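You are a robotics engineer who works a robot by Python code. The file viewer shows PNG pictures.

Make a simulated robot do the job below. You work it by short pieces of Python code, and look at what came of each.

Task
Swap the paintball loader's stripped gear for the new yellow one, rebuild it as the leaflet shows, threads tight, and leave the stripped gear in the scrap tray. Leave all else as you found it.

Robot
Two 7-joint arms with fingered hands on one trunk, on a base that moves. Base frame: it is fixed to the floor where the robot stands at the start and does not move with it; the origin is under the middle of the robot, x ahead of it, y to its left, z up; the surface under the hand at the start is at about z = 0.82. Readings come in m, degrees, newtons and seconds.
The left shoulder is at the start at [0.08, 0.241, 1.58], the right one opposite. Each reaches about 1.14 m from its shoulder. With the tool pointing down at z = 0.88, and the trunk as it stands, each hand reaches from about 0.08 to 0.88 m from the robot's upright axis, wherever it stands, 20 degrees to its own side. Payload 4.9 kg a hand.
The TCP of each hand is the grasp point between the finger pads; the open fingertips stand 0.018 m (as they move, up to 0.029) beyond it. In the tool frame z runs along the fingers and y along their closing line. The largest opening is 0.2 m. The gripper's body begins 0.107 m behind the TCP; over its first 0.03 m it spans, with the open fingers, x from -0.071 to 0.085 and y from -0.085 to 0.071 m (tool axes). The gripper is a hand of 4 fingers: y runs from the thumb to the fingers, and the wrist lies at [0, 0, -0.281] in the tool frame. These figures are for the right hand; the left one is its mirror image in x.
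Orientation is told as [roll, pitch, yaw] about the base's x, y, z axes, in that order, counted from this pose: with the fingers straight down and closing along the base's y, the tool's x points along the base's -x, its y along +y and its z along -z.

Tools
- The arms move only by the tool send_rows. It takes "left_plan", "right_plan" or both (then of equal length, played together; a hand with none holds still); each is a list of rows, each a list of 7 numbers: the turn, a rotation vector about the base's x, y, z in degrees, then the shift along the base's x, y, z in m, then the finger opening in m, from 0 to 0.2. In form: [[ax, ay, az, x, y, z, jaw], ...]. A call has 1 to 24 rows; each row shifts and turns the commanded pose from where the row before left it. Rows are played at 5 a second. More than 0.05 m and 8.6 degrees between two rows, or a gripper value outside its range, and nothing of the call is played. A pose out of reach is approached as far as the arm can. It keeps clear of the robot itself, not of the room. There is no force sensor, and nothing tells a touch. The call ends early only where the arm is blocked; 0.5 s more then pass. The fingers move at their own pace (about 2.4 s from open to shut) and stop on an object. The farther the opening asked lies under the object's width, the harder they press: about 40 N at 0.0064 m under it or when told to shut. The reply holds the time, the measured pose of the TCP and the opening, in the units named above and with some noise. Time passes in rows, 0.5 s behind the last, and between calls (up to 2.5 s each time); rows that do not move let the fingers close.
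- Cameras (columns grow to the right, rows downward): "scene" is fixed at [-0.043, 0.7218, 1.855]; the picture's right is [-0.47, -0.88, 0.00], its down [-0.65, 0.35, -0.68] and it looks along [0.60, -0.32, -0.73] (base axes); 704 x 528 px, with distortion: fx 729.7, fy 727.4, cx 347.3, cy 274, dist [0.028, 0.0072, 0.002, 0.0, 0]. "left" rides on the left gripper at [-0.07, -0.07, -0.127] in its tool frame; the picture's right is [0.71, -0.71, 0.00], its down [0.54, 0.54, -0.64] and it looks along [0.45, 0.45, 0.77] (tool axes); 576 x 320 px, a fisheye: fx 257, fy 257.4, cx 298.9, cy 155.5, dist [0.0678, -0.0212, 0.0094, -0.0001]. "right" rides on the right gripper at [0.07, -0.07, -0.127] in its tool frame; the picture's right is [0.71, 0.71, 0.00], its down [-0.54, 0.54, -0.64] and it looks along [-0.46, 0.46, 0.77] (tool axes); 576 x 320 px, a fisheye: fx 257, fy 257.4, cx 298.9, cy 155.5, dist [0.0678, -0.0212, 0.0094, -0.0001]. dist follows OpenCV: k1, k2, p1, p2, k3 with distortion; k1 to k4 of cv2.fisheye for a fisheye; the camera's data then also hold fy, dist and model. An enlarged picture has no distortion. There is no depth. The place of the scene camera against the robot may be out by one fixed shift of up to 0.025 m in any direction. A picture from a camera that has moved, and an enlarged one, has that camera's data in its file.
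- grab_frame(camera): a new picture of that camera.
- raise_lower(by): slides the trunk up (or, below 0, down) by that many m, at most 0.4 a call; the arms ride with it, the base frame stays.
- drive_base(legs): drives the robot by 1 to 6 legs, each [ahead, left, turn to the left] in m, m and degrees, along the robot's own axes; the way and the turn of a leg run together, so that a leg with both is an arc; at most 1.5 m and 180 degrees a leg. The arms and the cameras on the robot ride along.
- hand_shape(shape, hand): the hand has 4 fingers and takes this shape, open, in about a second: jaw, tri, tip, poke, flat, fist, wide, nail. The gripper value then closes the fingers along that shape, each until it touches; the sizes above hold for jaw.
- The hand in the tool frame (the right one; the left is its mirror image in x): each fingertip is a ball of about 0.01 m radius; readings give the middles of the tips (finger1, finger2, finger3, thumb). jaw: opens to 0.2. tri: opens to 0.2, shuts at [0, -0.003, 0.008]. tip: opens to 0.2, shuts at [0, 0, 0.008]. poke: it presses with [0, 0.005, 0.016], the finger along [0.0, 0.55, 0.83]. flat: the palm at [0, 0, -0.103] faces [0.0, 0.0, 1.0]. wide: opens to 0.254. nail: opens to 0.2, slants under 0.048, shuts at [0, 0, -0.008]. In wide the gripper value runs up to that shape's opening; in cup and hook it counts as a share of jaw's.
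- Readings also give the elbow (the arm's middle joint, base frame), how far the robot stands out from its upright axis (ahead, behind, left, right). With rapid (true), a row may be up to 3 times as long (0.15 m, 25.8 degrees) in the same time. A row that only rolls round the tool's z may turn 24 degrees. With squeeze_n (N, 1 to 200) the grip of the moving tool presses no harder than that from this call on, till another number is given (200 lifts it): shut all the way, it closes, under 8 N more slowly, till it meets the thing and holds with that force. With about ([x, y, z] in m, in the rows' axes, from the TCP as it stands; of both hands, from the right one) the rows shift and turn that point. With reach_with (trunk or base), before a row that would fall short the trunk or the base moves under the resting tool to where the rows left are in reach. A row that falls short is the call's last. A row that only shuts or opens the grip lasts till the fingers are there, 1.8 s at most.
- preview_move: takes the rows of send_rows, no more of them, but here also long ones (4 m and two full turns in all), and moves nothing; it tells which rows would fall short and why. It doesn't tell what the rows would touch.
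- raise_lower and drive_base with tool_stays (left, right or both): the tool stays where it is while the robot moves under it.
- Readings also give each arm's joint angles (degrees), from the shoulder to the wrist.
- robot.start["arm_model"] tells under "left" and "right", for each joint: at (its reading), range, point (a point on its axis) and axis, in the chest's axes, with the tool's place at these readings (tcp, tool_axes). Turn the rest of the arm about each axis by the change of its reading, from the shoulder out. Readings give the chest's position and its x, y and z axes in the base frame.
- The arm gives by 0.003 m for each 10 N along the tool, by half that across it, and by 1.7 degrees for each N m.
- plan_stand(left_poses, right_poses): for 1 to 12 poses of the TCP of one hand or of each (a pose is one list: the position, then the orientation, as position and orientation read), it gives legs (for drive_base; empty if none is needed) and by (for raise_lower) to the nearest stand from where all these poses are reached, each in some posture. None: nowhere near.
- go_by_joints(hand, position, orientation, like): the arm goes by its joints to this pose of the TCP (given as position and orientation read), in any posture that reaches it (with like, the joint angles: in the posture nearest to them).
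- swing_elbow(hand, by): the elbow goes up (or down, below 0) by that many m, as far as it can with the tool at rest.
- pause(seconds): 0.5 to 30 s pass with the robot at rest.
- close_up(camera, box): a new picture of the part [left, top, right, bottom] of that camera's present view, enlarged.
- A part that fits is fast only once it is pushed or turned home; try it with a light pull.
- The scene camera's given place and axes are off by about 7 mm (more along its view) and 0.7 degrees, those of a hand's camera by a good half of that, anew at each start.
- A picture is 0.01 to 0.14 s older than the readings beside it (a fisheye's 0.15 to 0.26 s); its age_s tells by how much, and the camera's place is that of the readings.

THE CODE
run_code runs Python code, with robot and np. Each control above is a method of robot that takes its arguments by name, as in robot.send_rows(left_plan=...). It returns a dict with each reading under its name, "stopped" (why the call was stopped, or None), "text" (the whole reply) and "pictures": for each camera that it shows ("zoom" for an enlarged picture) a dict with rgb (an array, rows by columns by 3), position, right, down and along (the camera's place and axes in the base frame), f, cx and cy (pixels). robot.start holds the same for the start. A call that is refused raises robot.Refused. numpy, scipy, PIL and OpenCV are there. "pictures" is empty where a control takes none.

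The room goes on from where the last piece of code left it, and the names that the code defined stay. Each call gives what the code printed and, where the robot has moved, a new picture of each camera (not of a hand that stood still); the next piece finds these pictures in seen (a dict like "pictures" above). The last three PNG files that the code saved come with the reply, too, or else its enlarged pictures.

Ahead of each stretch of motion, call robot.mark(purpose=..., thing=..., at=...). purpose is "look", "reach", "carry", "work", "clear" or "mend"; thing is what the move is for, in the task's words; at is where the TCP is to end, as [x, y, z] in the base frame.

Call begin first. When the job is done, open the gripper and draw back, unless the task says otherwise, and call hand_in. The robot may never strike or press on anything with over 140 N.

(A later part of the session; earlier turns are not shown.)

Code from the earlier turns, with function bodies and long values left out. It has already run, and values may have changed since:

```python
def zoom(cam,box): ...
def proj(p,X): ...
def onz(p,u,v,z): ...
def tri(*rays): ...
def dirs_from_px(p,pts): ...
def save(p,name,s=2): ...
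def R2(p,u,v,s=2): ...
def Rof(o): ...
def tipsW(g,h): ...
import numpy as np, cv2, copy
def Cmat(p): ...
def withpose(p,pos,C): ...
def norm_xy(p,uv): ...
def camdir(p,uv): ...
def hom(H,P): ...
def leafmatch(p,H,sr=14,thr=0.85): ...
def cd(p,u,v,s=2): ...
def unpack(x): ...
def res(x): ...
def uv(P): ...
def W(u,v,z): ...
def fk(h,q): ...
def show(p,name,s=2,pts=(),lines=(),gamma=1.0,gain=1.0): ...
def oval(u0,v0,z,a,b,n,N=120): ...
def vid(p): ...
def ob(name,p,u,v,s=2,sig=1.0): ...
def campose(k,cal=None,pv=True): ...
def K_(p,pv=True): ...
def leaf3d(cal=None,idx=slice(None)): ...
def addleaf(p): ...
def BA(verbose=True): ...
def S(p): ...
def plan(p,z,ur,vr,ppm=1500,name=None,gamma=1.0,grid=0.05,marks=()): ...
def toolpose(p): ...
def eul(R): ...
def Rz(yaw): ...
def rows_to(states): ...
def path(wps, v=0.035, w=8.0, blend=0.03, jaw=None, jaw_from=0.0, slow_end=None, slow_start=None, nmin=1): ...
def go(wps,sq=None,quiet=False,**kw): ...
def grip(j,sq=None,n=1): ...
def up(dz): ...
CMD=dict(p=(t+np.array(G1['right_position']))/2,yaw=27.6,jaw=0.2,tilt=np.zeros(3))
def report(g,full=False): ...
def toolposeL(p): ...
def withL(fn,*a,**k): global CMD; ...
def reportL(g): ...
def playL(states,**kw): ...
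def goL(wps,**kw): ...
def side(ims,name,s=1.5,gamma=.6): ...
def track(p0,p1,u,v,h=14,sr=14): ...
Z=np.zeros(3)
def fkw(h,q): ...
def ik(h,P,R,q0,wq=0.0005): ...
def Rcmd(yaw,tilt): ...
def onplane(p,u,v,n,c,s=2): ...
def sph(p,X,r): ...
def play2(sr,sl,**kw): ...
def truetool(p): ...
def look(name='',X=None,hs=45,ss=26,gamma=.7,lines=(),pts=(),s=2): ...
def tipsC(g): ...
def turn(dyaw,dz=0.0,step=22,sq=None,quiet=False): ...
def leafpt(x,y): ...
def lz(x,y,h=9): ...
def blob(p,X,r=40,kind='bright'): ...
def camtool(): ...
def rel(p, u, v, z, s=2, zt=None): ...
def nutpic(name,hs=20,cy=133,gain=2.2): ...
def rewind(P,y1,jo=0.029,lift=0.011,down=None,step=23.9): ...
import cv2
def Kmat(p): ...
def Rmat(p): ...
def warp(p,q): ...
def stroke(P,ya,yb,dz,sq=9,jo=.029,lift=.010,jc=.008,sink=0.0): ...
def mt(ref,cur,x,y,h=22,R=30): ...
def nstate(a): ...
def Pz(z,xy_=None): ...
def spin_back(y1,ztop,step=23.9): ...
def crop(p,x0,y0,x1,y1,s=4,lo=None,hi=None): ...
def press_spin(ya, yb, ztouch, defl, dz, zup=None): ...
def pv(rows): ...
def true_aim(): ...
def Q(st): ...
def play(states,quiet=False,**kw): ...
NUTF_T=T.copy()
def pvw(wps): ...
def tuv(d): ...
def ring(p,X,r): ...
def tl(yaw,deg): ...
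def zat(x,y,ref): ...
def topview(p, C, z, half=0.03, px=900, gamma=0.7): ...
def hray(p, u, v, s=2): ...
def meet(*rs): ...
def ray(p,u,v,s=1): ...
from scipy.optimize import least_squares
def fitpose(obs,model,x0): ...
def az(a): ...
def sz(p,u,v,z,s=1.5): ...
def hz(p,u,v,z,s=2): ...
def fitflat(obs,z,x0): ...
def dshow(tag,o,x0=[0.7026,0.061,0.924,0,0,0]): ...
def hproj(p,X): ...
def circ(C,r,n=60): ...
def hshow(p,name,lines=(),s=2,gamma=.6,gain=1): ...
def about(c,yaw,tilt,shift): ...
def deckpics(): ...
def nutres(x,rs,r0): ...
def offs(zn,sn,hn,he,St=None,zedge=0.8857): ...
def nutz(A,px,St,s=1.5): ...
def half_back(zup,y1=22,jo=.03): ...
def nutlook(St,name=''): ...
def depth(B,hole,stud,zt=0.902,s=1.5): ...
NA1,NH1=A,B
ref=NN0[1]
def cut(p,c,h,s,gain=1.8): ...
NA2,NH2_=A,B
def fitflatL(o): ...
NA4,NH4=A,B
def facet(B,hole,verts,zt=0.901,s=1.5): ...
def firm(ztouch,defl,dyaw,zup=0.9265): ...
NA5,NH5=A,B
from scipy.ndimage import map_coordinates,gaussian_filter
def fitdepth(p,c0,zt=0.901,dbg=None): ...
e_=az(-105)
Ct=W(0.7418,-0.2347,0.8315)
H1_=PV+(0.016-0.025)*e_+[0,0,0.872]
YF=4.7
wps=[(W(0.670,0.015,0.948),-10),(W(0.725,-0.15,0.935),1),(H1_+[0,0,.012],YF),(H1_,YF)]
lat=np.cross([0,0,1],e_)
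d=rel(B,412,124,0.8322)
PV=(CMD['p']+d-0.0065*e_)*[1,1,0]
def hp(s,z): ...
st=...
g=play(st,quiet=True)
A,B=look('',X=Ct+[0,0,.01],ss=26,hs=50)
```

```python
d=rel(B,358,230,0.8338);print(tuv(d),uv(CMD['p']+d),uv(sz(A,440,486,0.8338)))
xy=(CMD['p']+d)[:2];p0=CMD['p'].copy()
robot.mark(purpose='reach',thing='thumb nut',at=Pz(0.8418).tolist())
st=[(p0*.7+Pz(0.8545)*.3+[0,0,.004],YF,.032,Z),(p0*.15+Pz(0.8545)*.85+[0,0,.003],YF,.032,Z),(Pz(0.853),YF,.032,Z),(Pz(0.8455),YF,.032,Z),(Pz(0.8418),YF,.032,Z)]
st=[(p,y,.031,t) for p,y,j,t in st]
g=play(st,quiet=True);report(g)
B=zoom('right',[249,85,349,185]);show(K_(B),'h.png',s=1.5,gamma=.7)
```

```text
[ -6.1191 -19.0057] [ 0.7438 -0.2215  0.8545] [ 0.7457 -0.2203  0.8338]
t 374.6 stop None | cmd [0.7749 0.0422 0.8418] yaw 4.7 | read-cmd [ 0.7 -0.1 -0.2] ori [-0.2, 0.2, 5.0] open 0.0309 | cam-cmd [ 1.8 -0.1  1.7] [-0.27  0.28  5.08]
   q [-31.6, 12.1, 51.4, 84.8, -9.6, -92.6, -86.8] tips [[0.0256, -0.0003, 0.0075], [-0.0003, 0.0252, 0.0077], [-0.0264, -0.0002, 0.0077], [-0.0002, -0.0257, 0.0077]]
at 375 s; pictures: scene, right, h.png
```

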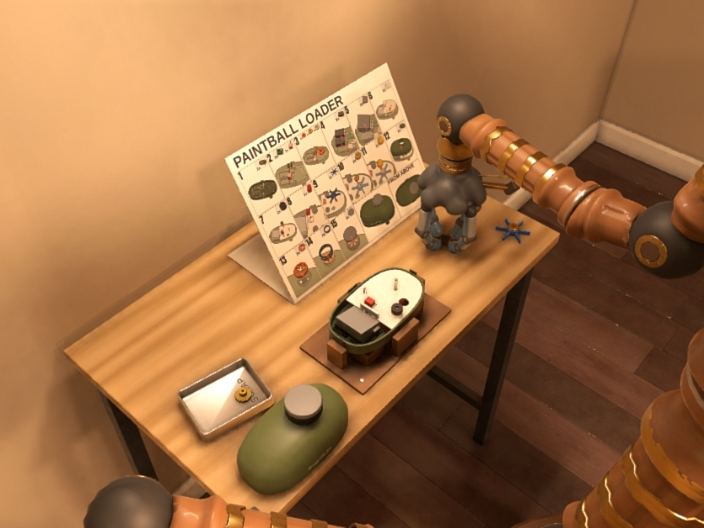

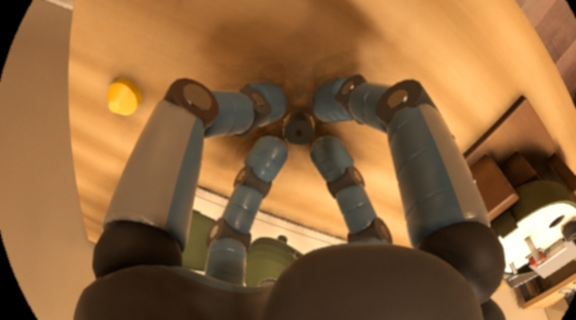

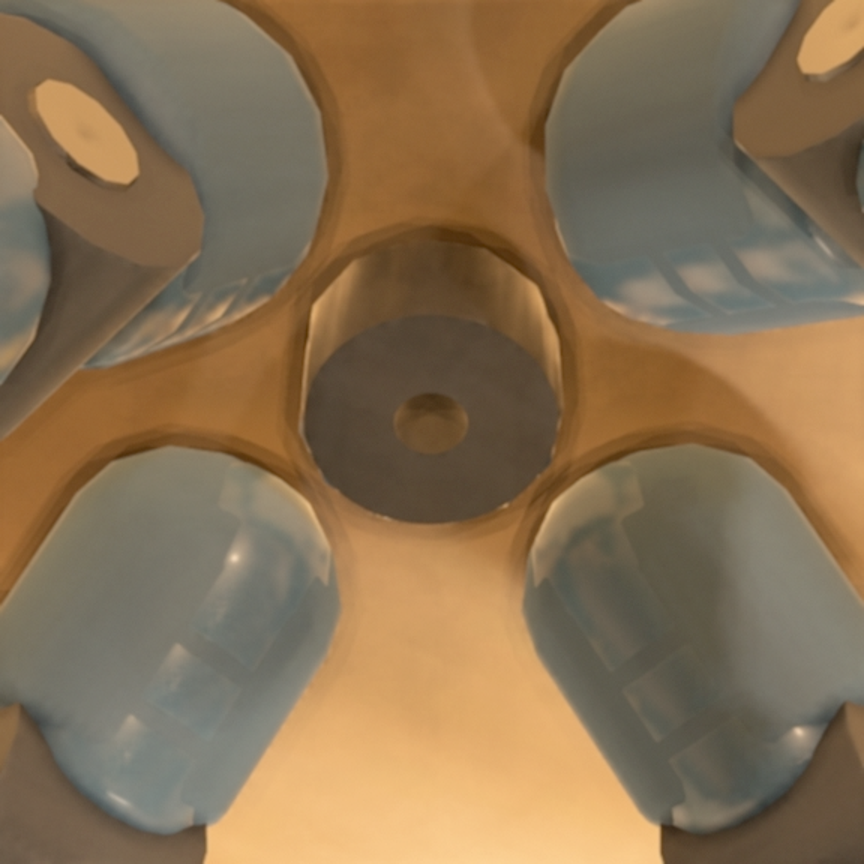

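```python
LD5=zoom('scene',[350,272,414,320]);show(S(LD5),'ld5.png',s=1.5,gamma=.8)
g=play([(Pz(0.8418),YF,.010,Z)],quiet=True,squeeze_n=4)
robot.mark(purpose='carry',thing='thumb nut',at=[0.686,0.2796,0.9125])
g=play([(Pz(z),YF,.010,Z) for z in (0.8445,0.850,0.860,0.874)],quiet=True);report(g)
B=zoom('right',[249,85,349,185]);show(K_(B),'h.png',s=1.5,gamma=.7)
```

```text
t 377.1 stop None | cmd [0.7749 0.0422 0.874 ] yaw 4.7 | read-cmd [ 0.1 -0.1  1.8] ori [-0.3, 0.1, 5.0] open 0.0185 | cam-cmd [ 2.1 -0.8  1.3] [-0.24  0.15  4.92]
   q [-31.8, 11.8, 50.7, 89.5, -9.4, -97.0, -86.7] tips [[0.0177, -0.0001, 0.0071], [0.0004, 0.018, 0.0073], [-0.0173, -0.0001, 0.0082], [-0.0001, -0.0179, 0.0082]]
at 377 s; pictures: scene, right, ld5.png, h.png
```

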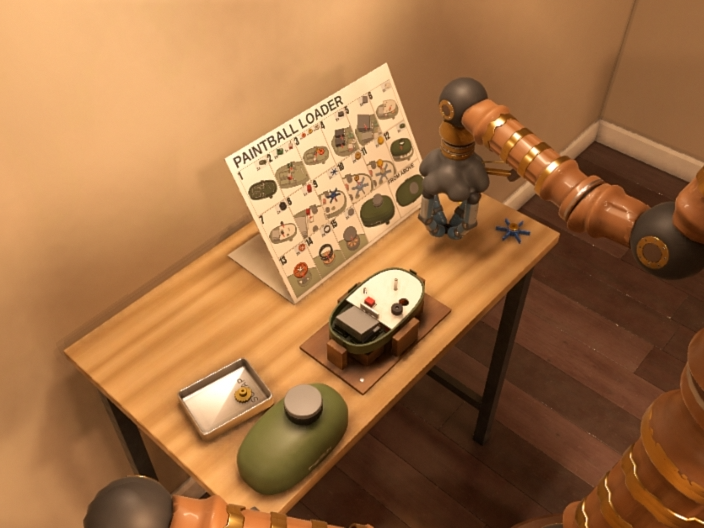

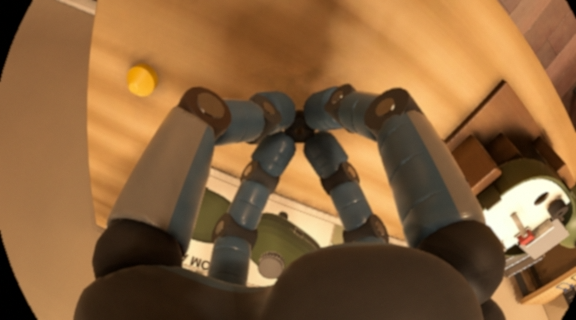

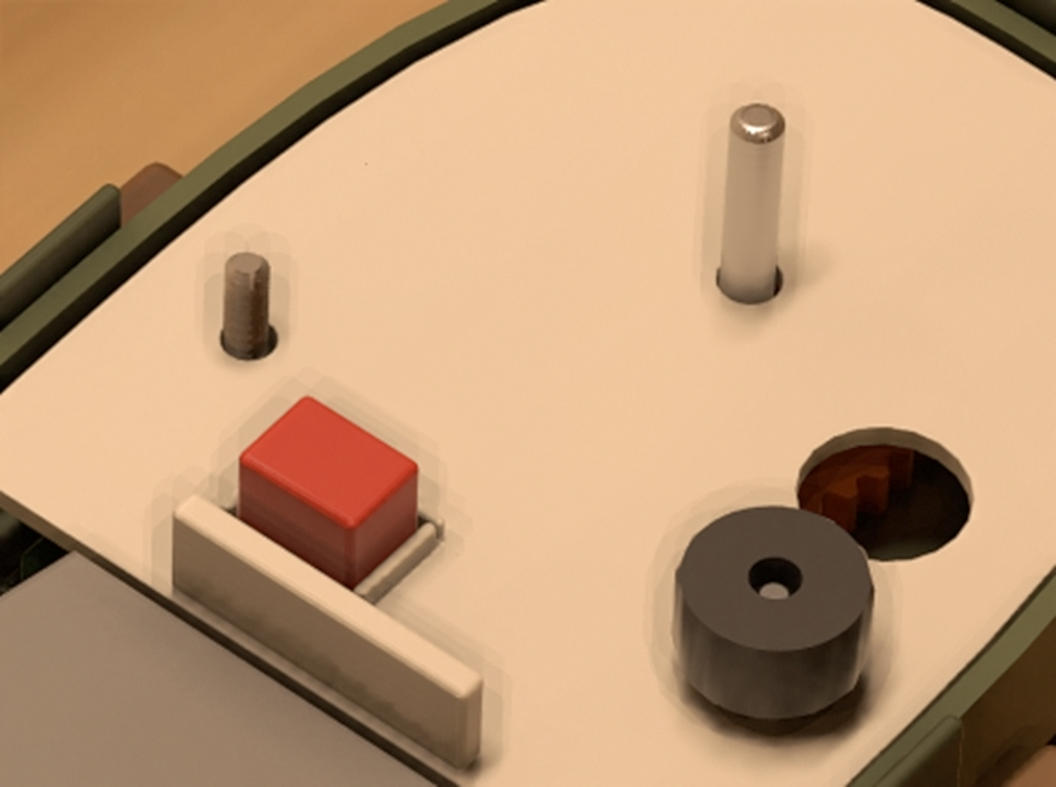

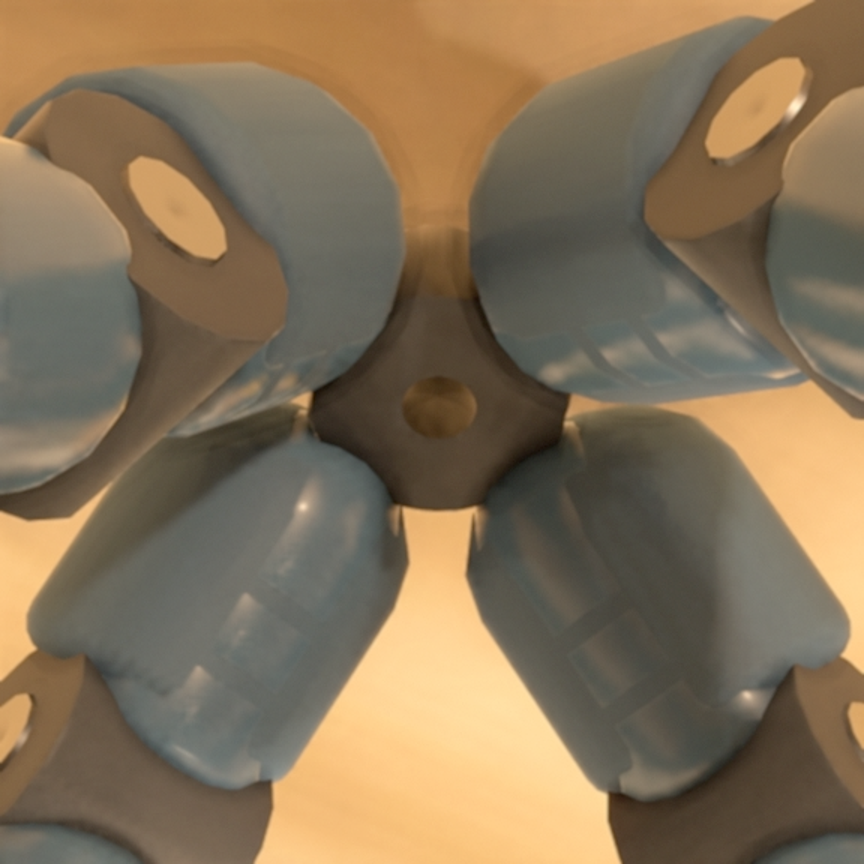

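```python
SF=sz(LD5,247,263,0.898);SH=sz(LD5,758,116,0.912);SN=sz(LD5,775,577,0.901);print(uv(SF),uv(SH),uv(SN))
us,vs,_=uv(SF)
wps=[(W(0.743,-0.205,0.915),7),(W(0.741,-0.08,0.955),17),(W(us,vs-0.006,0.955),23.5),(W(us,vs,0.945),24),(W(us,vs,0.943),24)]
st=path(wps[:-1],v=.035,w=8,blend=.03);st.append((wps[-1][0],24,.010,Z))
g=play(st,quiet=True);report(g)
A,B=look('',X=W(us,vs,0.915),ss=30,hs=50)
```

```text
[0.7396 0.0326 0.898 ] [ 0.7046 -0.01    0.912 ] [0.6679 0.0313 0.901 ]
t 379.5 stop None | cmd [0.6853 0.28   0.943 ] yaw 24.0 | read-cmd [ 0.  -0.5 -0.5] ori [0.0, 0.5, 24.5] open 0.0185 | cam-cmd [0.7 0.9 1.8] [ 0.09  0.49 24.47]
   q [-47.8, 18.3, 40.9, 90.4, -12.1, -104.3, -81.4] tips [[0.0177, -0.0001, 0.0071], [0.0004, 0.018, 0.0073], [-0.0173, -0.0001, 0.0082], [-0.0001, -0.0179, 0.0082]]
at 380 s; pictures: scene, right, s.png, h.png
```

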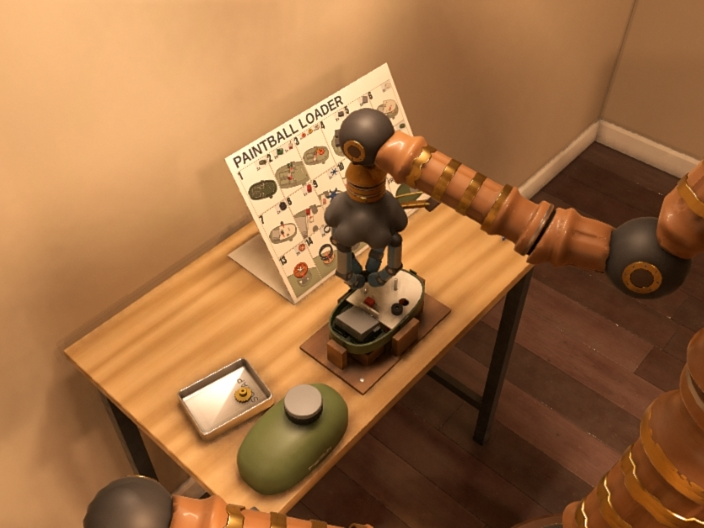

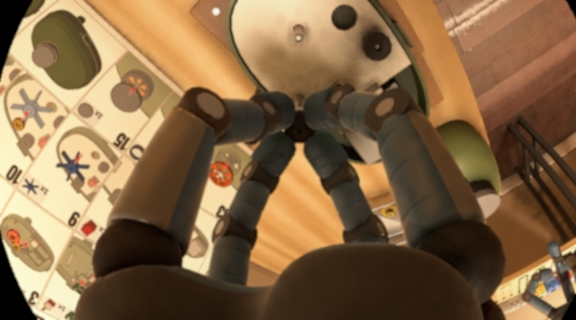

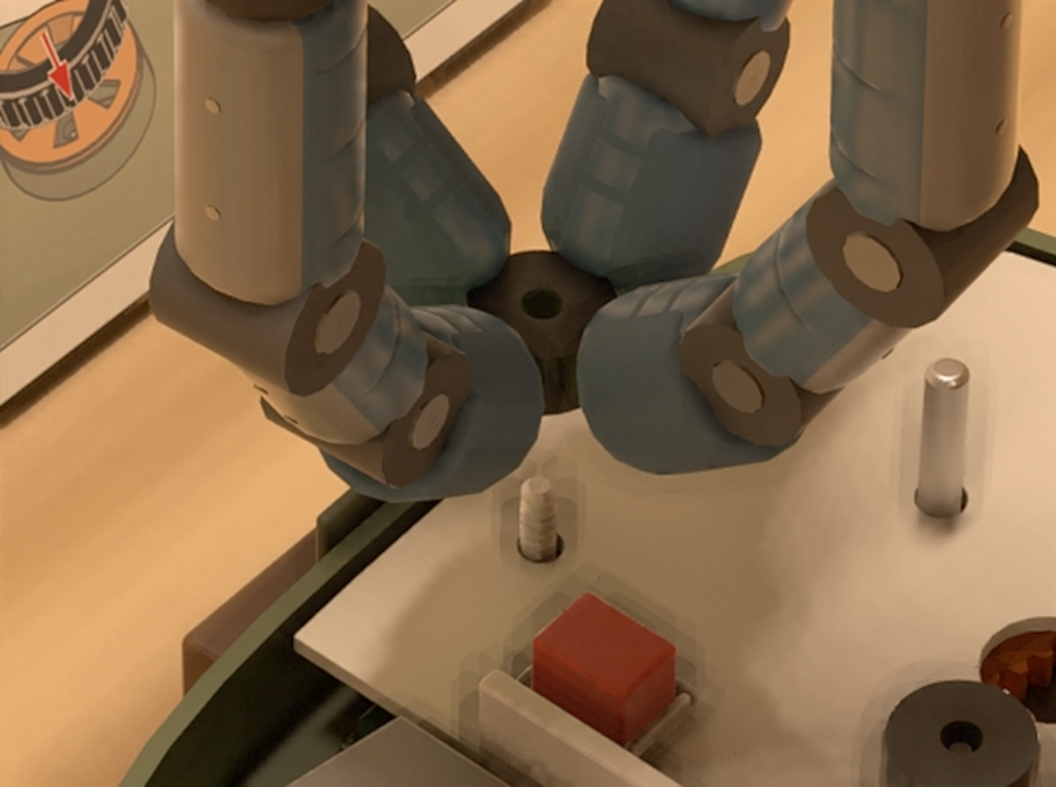

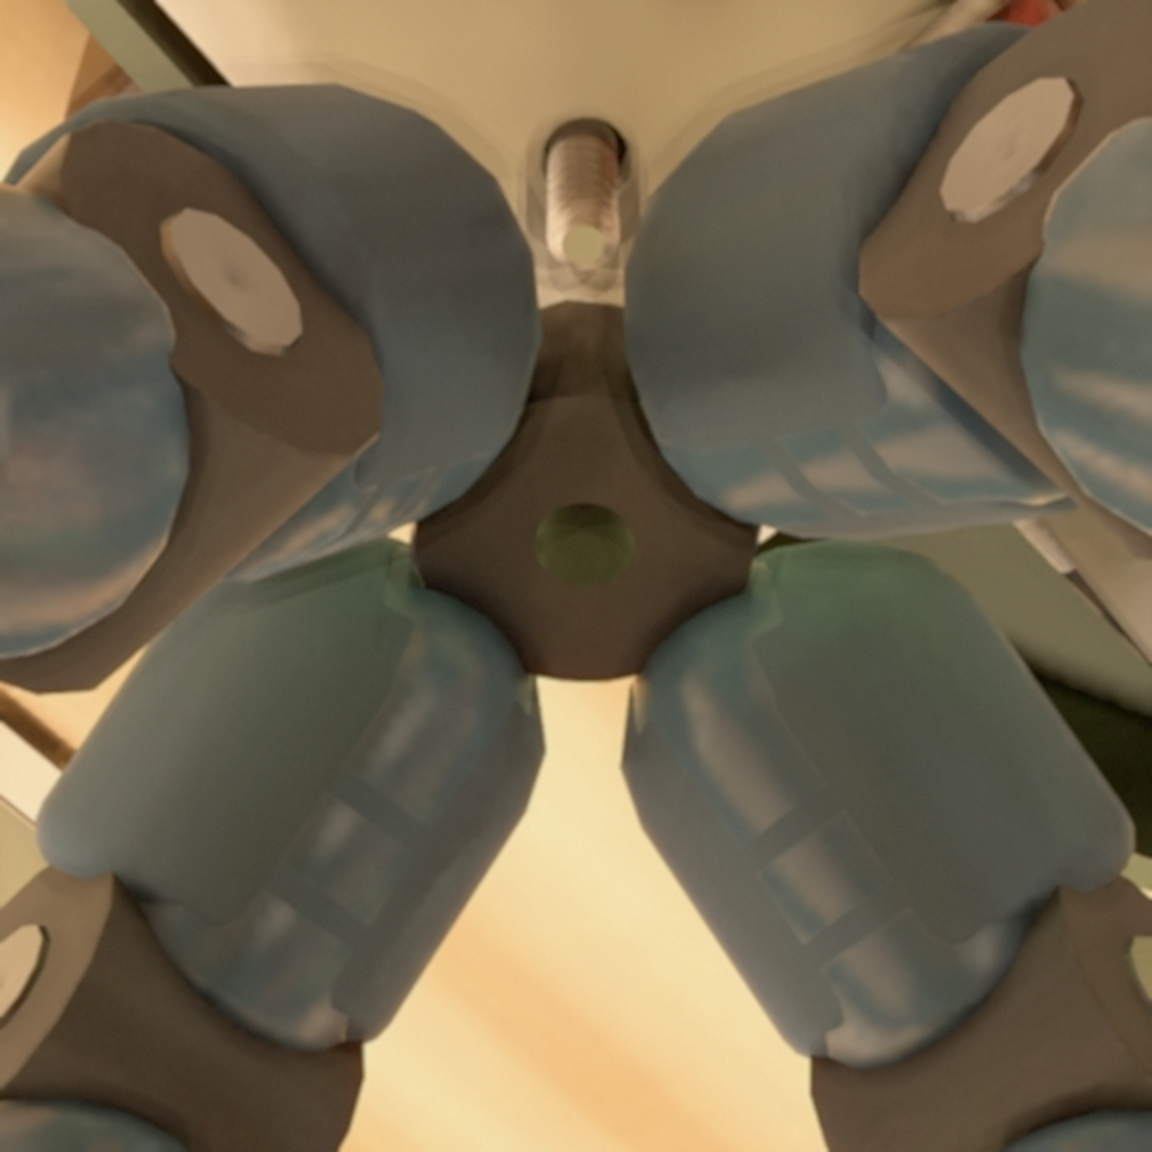

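```python
Xn,e=meet(ray(S(A),541,303,1.5),hray(B,585,544,2));print('nut',uv(Xn),e)
Xs,e=meet(ray(S(A),537,484,1.5),hray(B,583,245,2));print('stud',uv(Xs),e,'offset',tuv(Xs-Xn))
for z in (0.933,0.934,0.935): print(z,'hand',tuv(hz(B,583,245,0.898)-hz(B,585,544,z)),'scene',tuv(sz(A,537,484,0.898)-sz(A,541,303,z)))
print('edge-stud',tuv(hz(B,586,118,0.8857)-hz(B,583,245,0.898)))
```

```text
nut [0.7398 0.0324 0.9331] 0.2815189895824919
stud [0.7399 0.0323 0.8976] 0.20582434600039518 offset [ 0.0936 -0.0719]
0.933 hand [ 0.0135 -0.2468] scene [-0.2696  0.2913]
0.934 hand [0.4634 0.2829] scene [ 0.3339 -0.4276]
0.935 hand [0.9133 0.8126] scene [ 0.9375 -1.1465]
edge-stud [-2.2034 -2.3029]
at 380 s; pictures: none, as the robot has not moved
```

```python
TN=2.8*az(139);Cn=Xn.copy()
st=[about(Cn,24,TN*k,np.array([0,0,-dz])) for k,dz in ((.5,.007),(1,.014),(1,.0185))]
print([np.round(uv(s[0]),4) for s in st])
g=play(st,quiet=True);report(g)
A,B=look('',X=W(us,vs,0.915),ss=30,hs=50)
```

```text
[array([0.7397, 0.0328, 0.936 ]), array([0.7399, 0.033 , 0.929 ]), array([0.7399, 0.033 , 0.9245])]
t 380.4 stop None | cmd [0.6855 0.2805 0.9245] yaw 24.0 | read-cmd [0.3 1.1 0. ] ori [-2.0, 2.2, 24.5] open 0.0185 | cam-cmd [-0.1  1.6  1.9] [-1.8   2.26 24.42]
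   q [-46.8, 19.4, 40.1, 86.1, -14.1, -103.2, -81.1] tips [[0.0177, -0.0001, 0.0071], [0.0004, 0.018, 0.0073], [-0.0173, -0.0001, 0.0082], [-0.0001, -0.0179, 0.0082]]
at 380 s; pictures: scene, right, s.png, h.png
```

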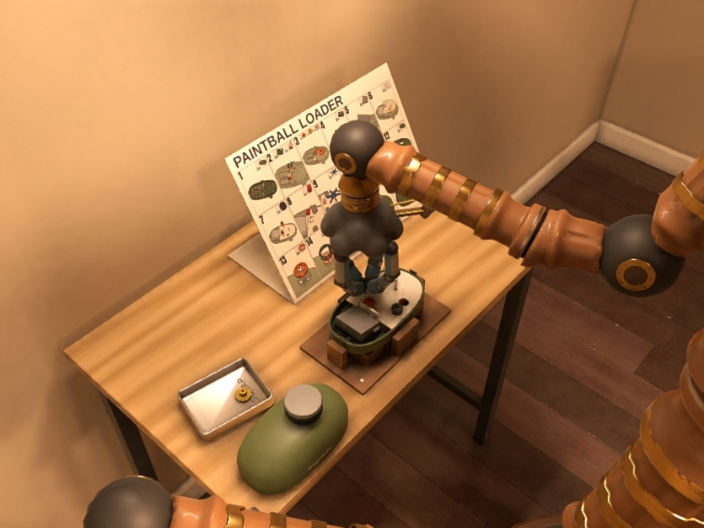

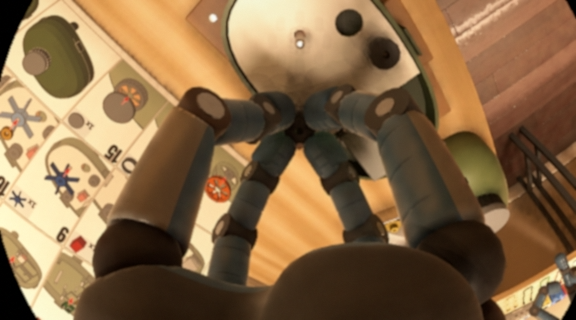

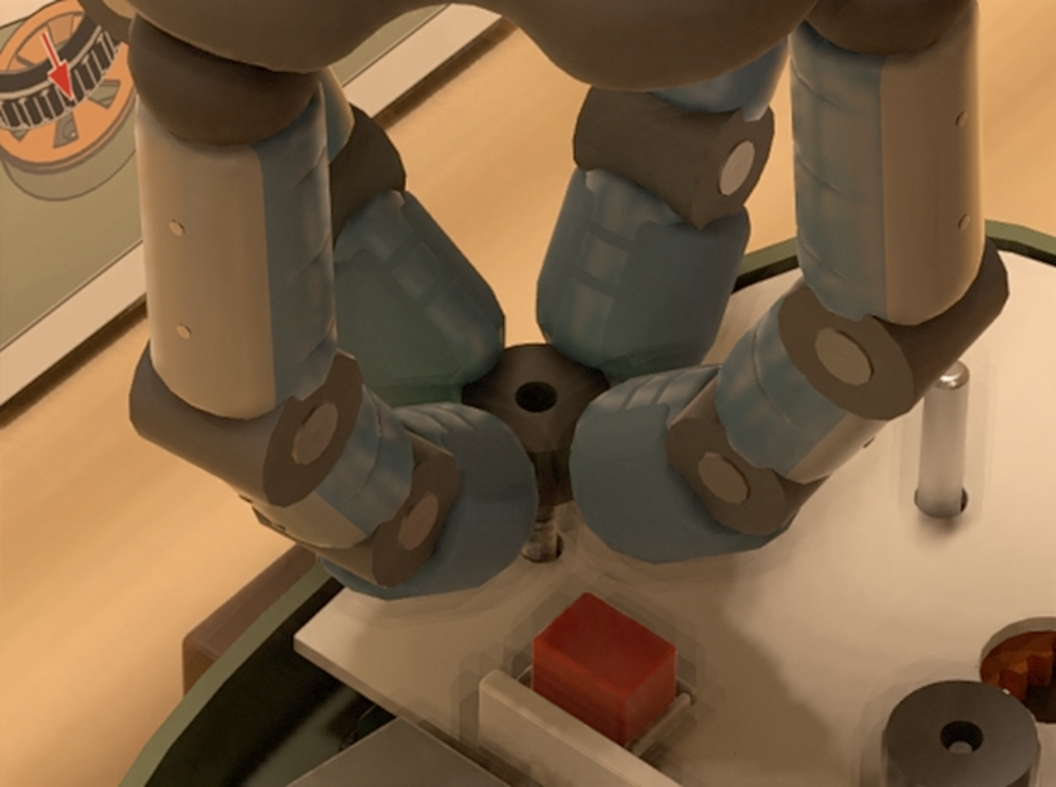

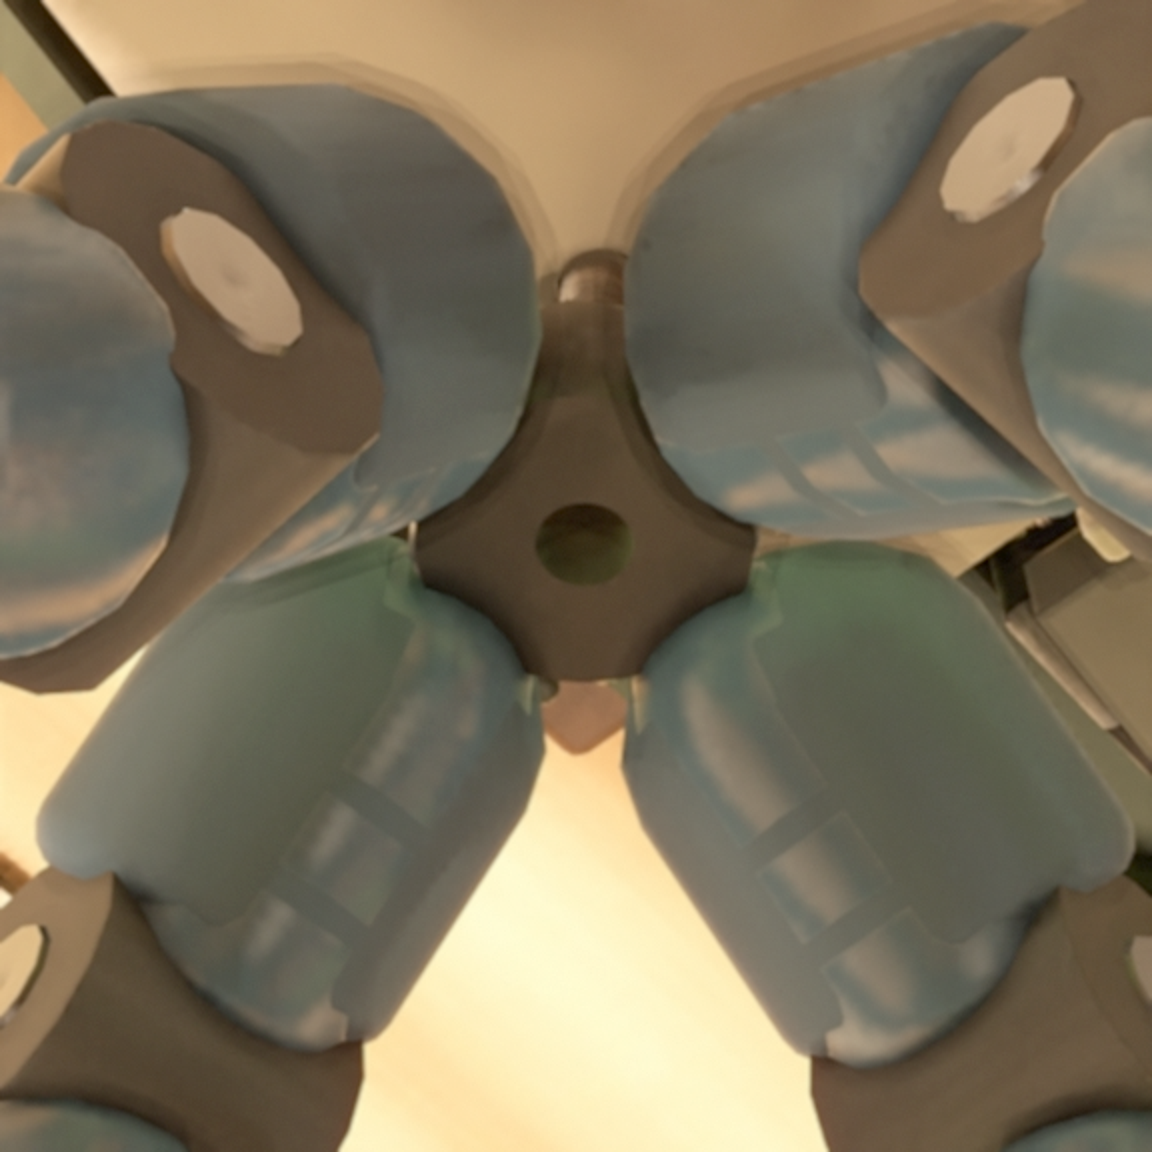

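```python
Xn,e=meet(ray(S(A),535,397,1.5),hray(B,584,544,2));print('nut',uv(Xn),e)
for zn in (0.914,0.915,0.916):
    dz=zn-(CMD['p'][2]-0.0099)
    print(zn,'scene',tuv(SF-sz(A,535,397,zn)),'hand',tuv(hz(B,598,249,0.8857-dz)+W(.0022,.0023,0)-hz(B,584,544,zn-dz)))
```

```text
nut [0.7402 0.0324 0.9145] 0.5169561618286328
0.914 scene [-1.4788  0.5714] hand [-1.6233 -0.8309]
0.915 scene [-0.8866 -0.1331] hand [-1.3083 -0.4518]
0.916 scene [-0.2945 -0.8376] hand [-0.9933 -0.0728]
at 380 s; pictures: none, as the robot has not moved
```

```python
xy=(CMD['p']+W(-0.0009,-0.0002,0))[:2]
g=play([(Pz(z),24,.010,TN) for z in (0.9238,0.9225,0.921,0.9195,0.918)],quiet=True);report(g)
A,B=look('',X=W(us,vs,0.915),ss=30,hs=50)
```

```text
t 381.7 stop None | cmd [0.6847 0.28   0.918 ] yaw 24.0 | read-cmd [-0.7  1.   0. ] ori [-1.9, 2.1, 24.5] open 0.0188 | cam-cmd [0.3 0.2 1.9] [-1.88  2.03 24.47]
   q [-46.8, 19.1, 40.0, 85.5, -13.9, -102.3, -80.9] tips [[0.018, 0.0013, 0.0079], [0.0004, 0.018, 0.0073], [-0.0173, -0.0001, 0.0082], [-0.0001, -0.0179, 0.0082]]
at 382 s; pictures: scene, right, s.png, h.png
```

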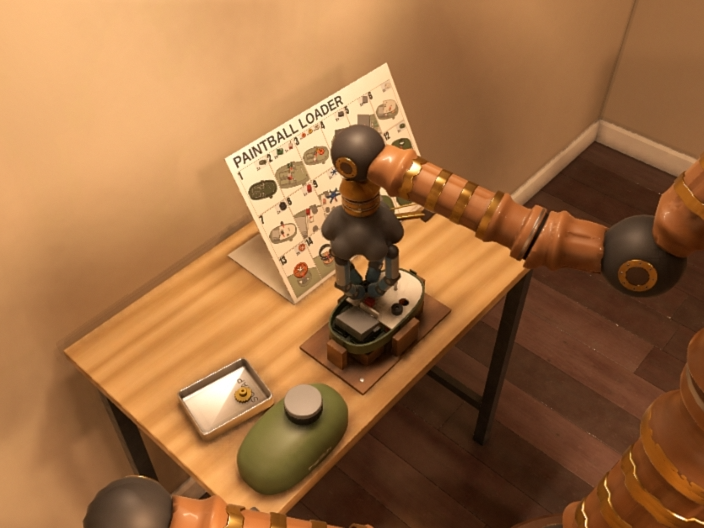

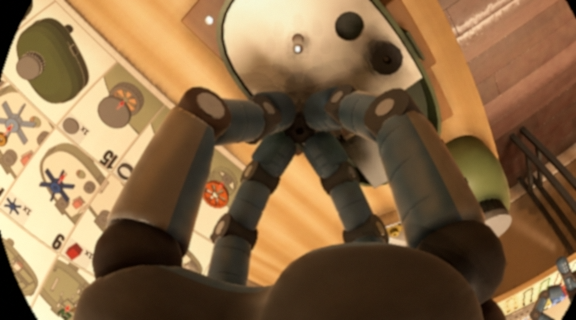

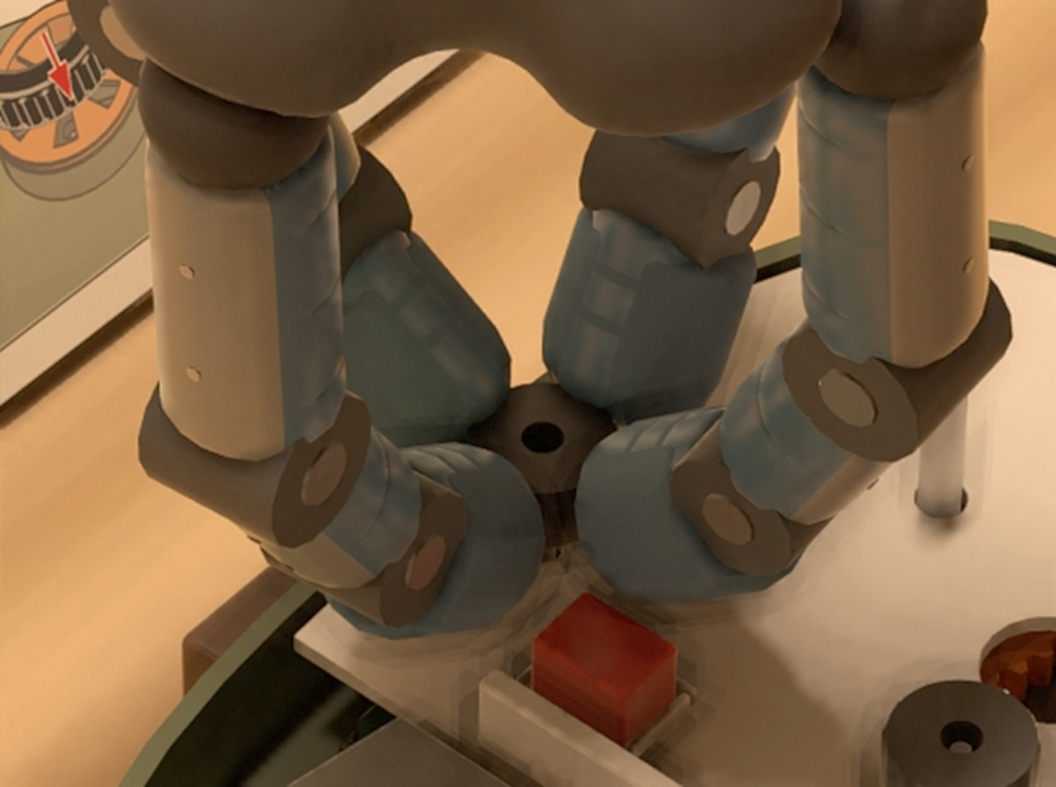

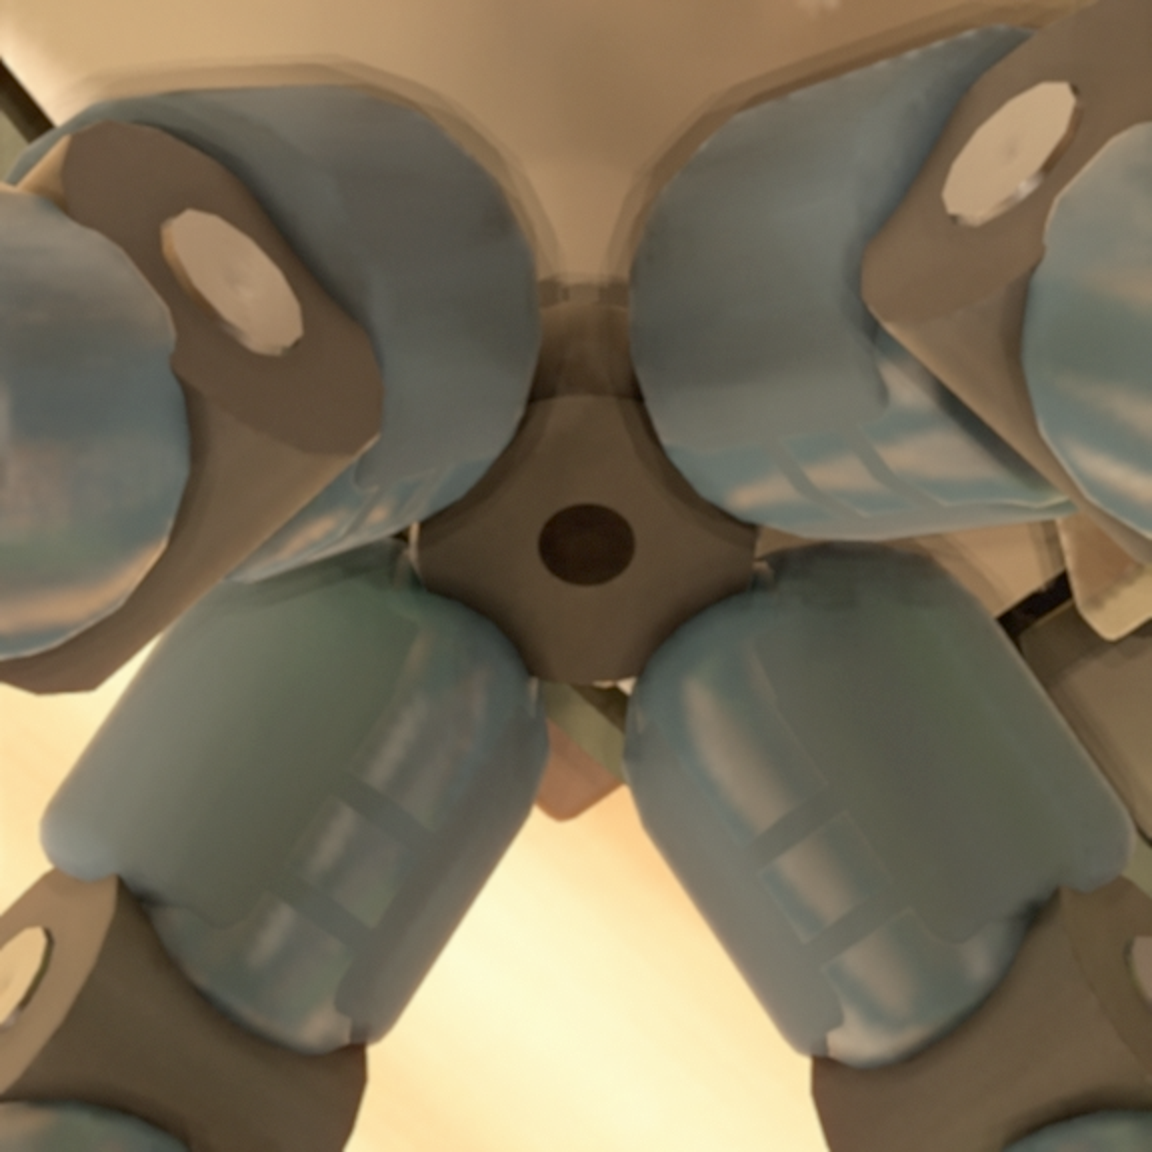

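```python
g=play([(Pz(z),24,.010,TN) for z in (0.916,0.9145,0.9135)],quiet=True)
robot.mark(purpose='work',thing='thumb nut',at=[0.6852,0.280,0.919])
p0=CMD['p'].copy();xy=np.array([0.6850,0.2798])
g=play([(p0,24,.029,TN),(Pz(0.920),24,.029,TN*.6),(Pz(0.931),24,.029,Z)],quiet=True);report(g)
A,B=nutlook(SF)
```

```text
t 384.4 stop None | cmd [0.685  0.2798 0.931 ] yaw 24.0 | read-cmd [-1.4 -0.6  1.6] ori [0.0, 0.2, 24.5] open 0.0300 | cam-cmd [0.6 0.9 2.4] [ 0.04  0.19 24.56]
   q [-47.3, 17.7, 40.2, 89.2, -11.5, -102.8, -80.8] tips [[0.0239, 0.0006, 0.0077], [-0.0003, 0.0241, 0.0078], [-0.0245, -0.0001, 0.0083], [0.0, -0.0246, 0.0085]]
at 384 s; pictures: scene, right, s.png, h.png
```

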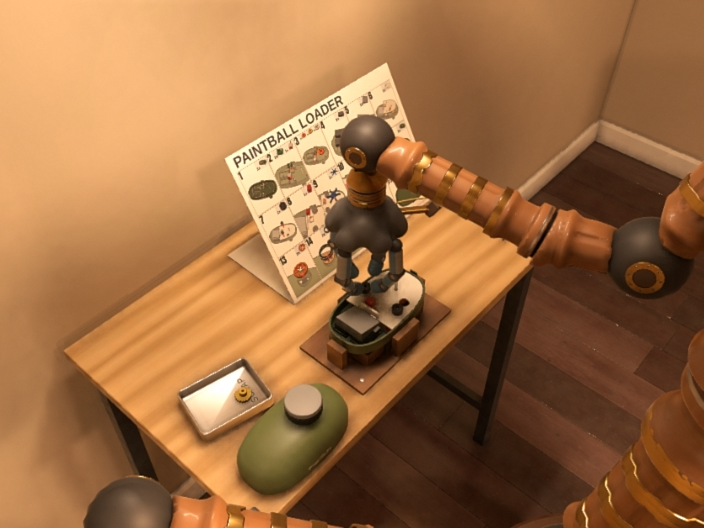

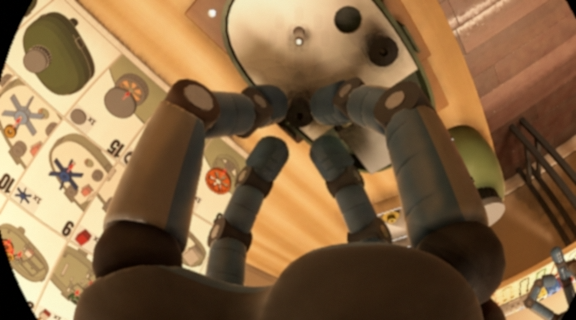

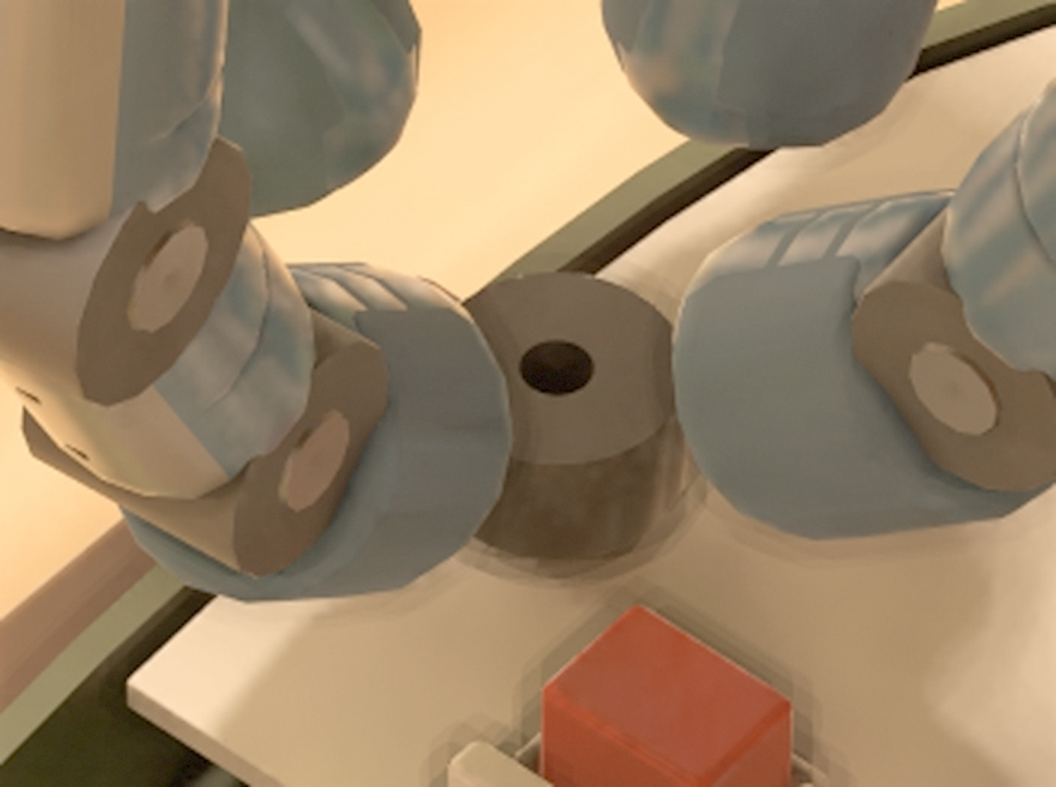

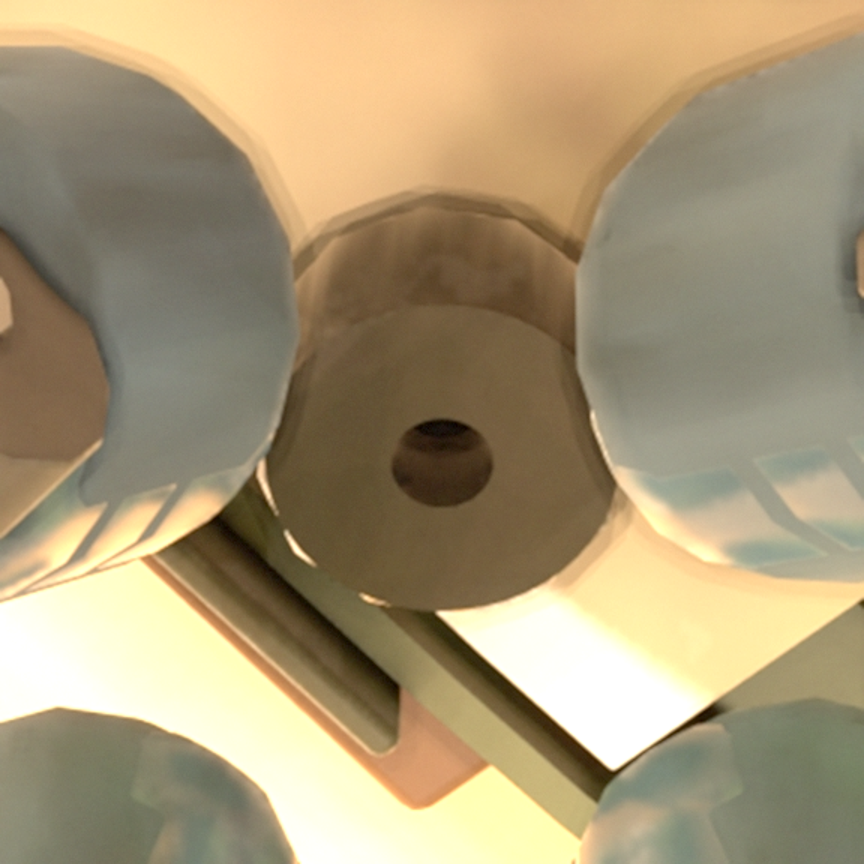

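```python
print(nutz(A,(557,367),SF),rel(B,442,463,0.9042,s=1.5)*1000)
robot.mark(purpose='work',thing='thumb nut',at=Pz(0.919).tolist())
xy=np.array([0.6854,0.2798])
g=press_spin(110,-236,0.9250,0.0045,-0.0008)
half_back(0.930)
A,B=nutlook(SF)
```

```text
(np.float64(0.9038), array([-0.6, -0.5])) [-0.2824 -1.4291 -0.    ]
t 389.8 stop None | cmd [0.6854 0.2798 0.9197] yaw -236.0 | read-cmd [-1.9  2.   5.2] ori [0.1, -0.1, 124.8] open 0.0039 | cam-cmd [-0.4  0.1  6.6] [  0.12  -0.2  124.74]
   q [-68.8, 48.4, 96.8, 88.4, -48.1, -83.9, 148.3] tips [[0.0125, 0.0, 0.0092], [0.0012, 0.014, 0.0091], [-0.0115, 0.0014, 0.0072], [0.0006, -0.0129, 0.0099]]
t 392.8 stop None | cmd [0.6854 0.2798 0.93  ] yaw 22.0 | read-cmd [ 0.9 -0.3  1.1] ori [-0.2, 0.1, 22.6] open 0.0300 | cam-cmd [1.1 1.8 2.8] [-0.08 -0.06 22.58]
   q [-46.9, 17.6, 39.5, 89.1, -11.5, -102.5, -78.7] tips [[0.0254, 0.0001, 0.0098], [-0.0007, 0.0237, 0.0075], [-0.0252, 0.0007, 0.0081], [0.0001, -0.0255, 0.0078]]
at 393 s; pictures: scene, s.png, h.png
```

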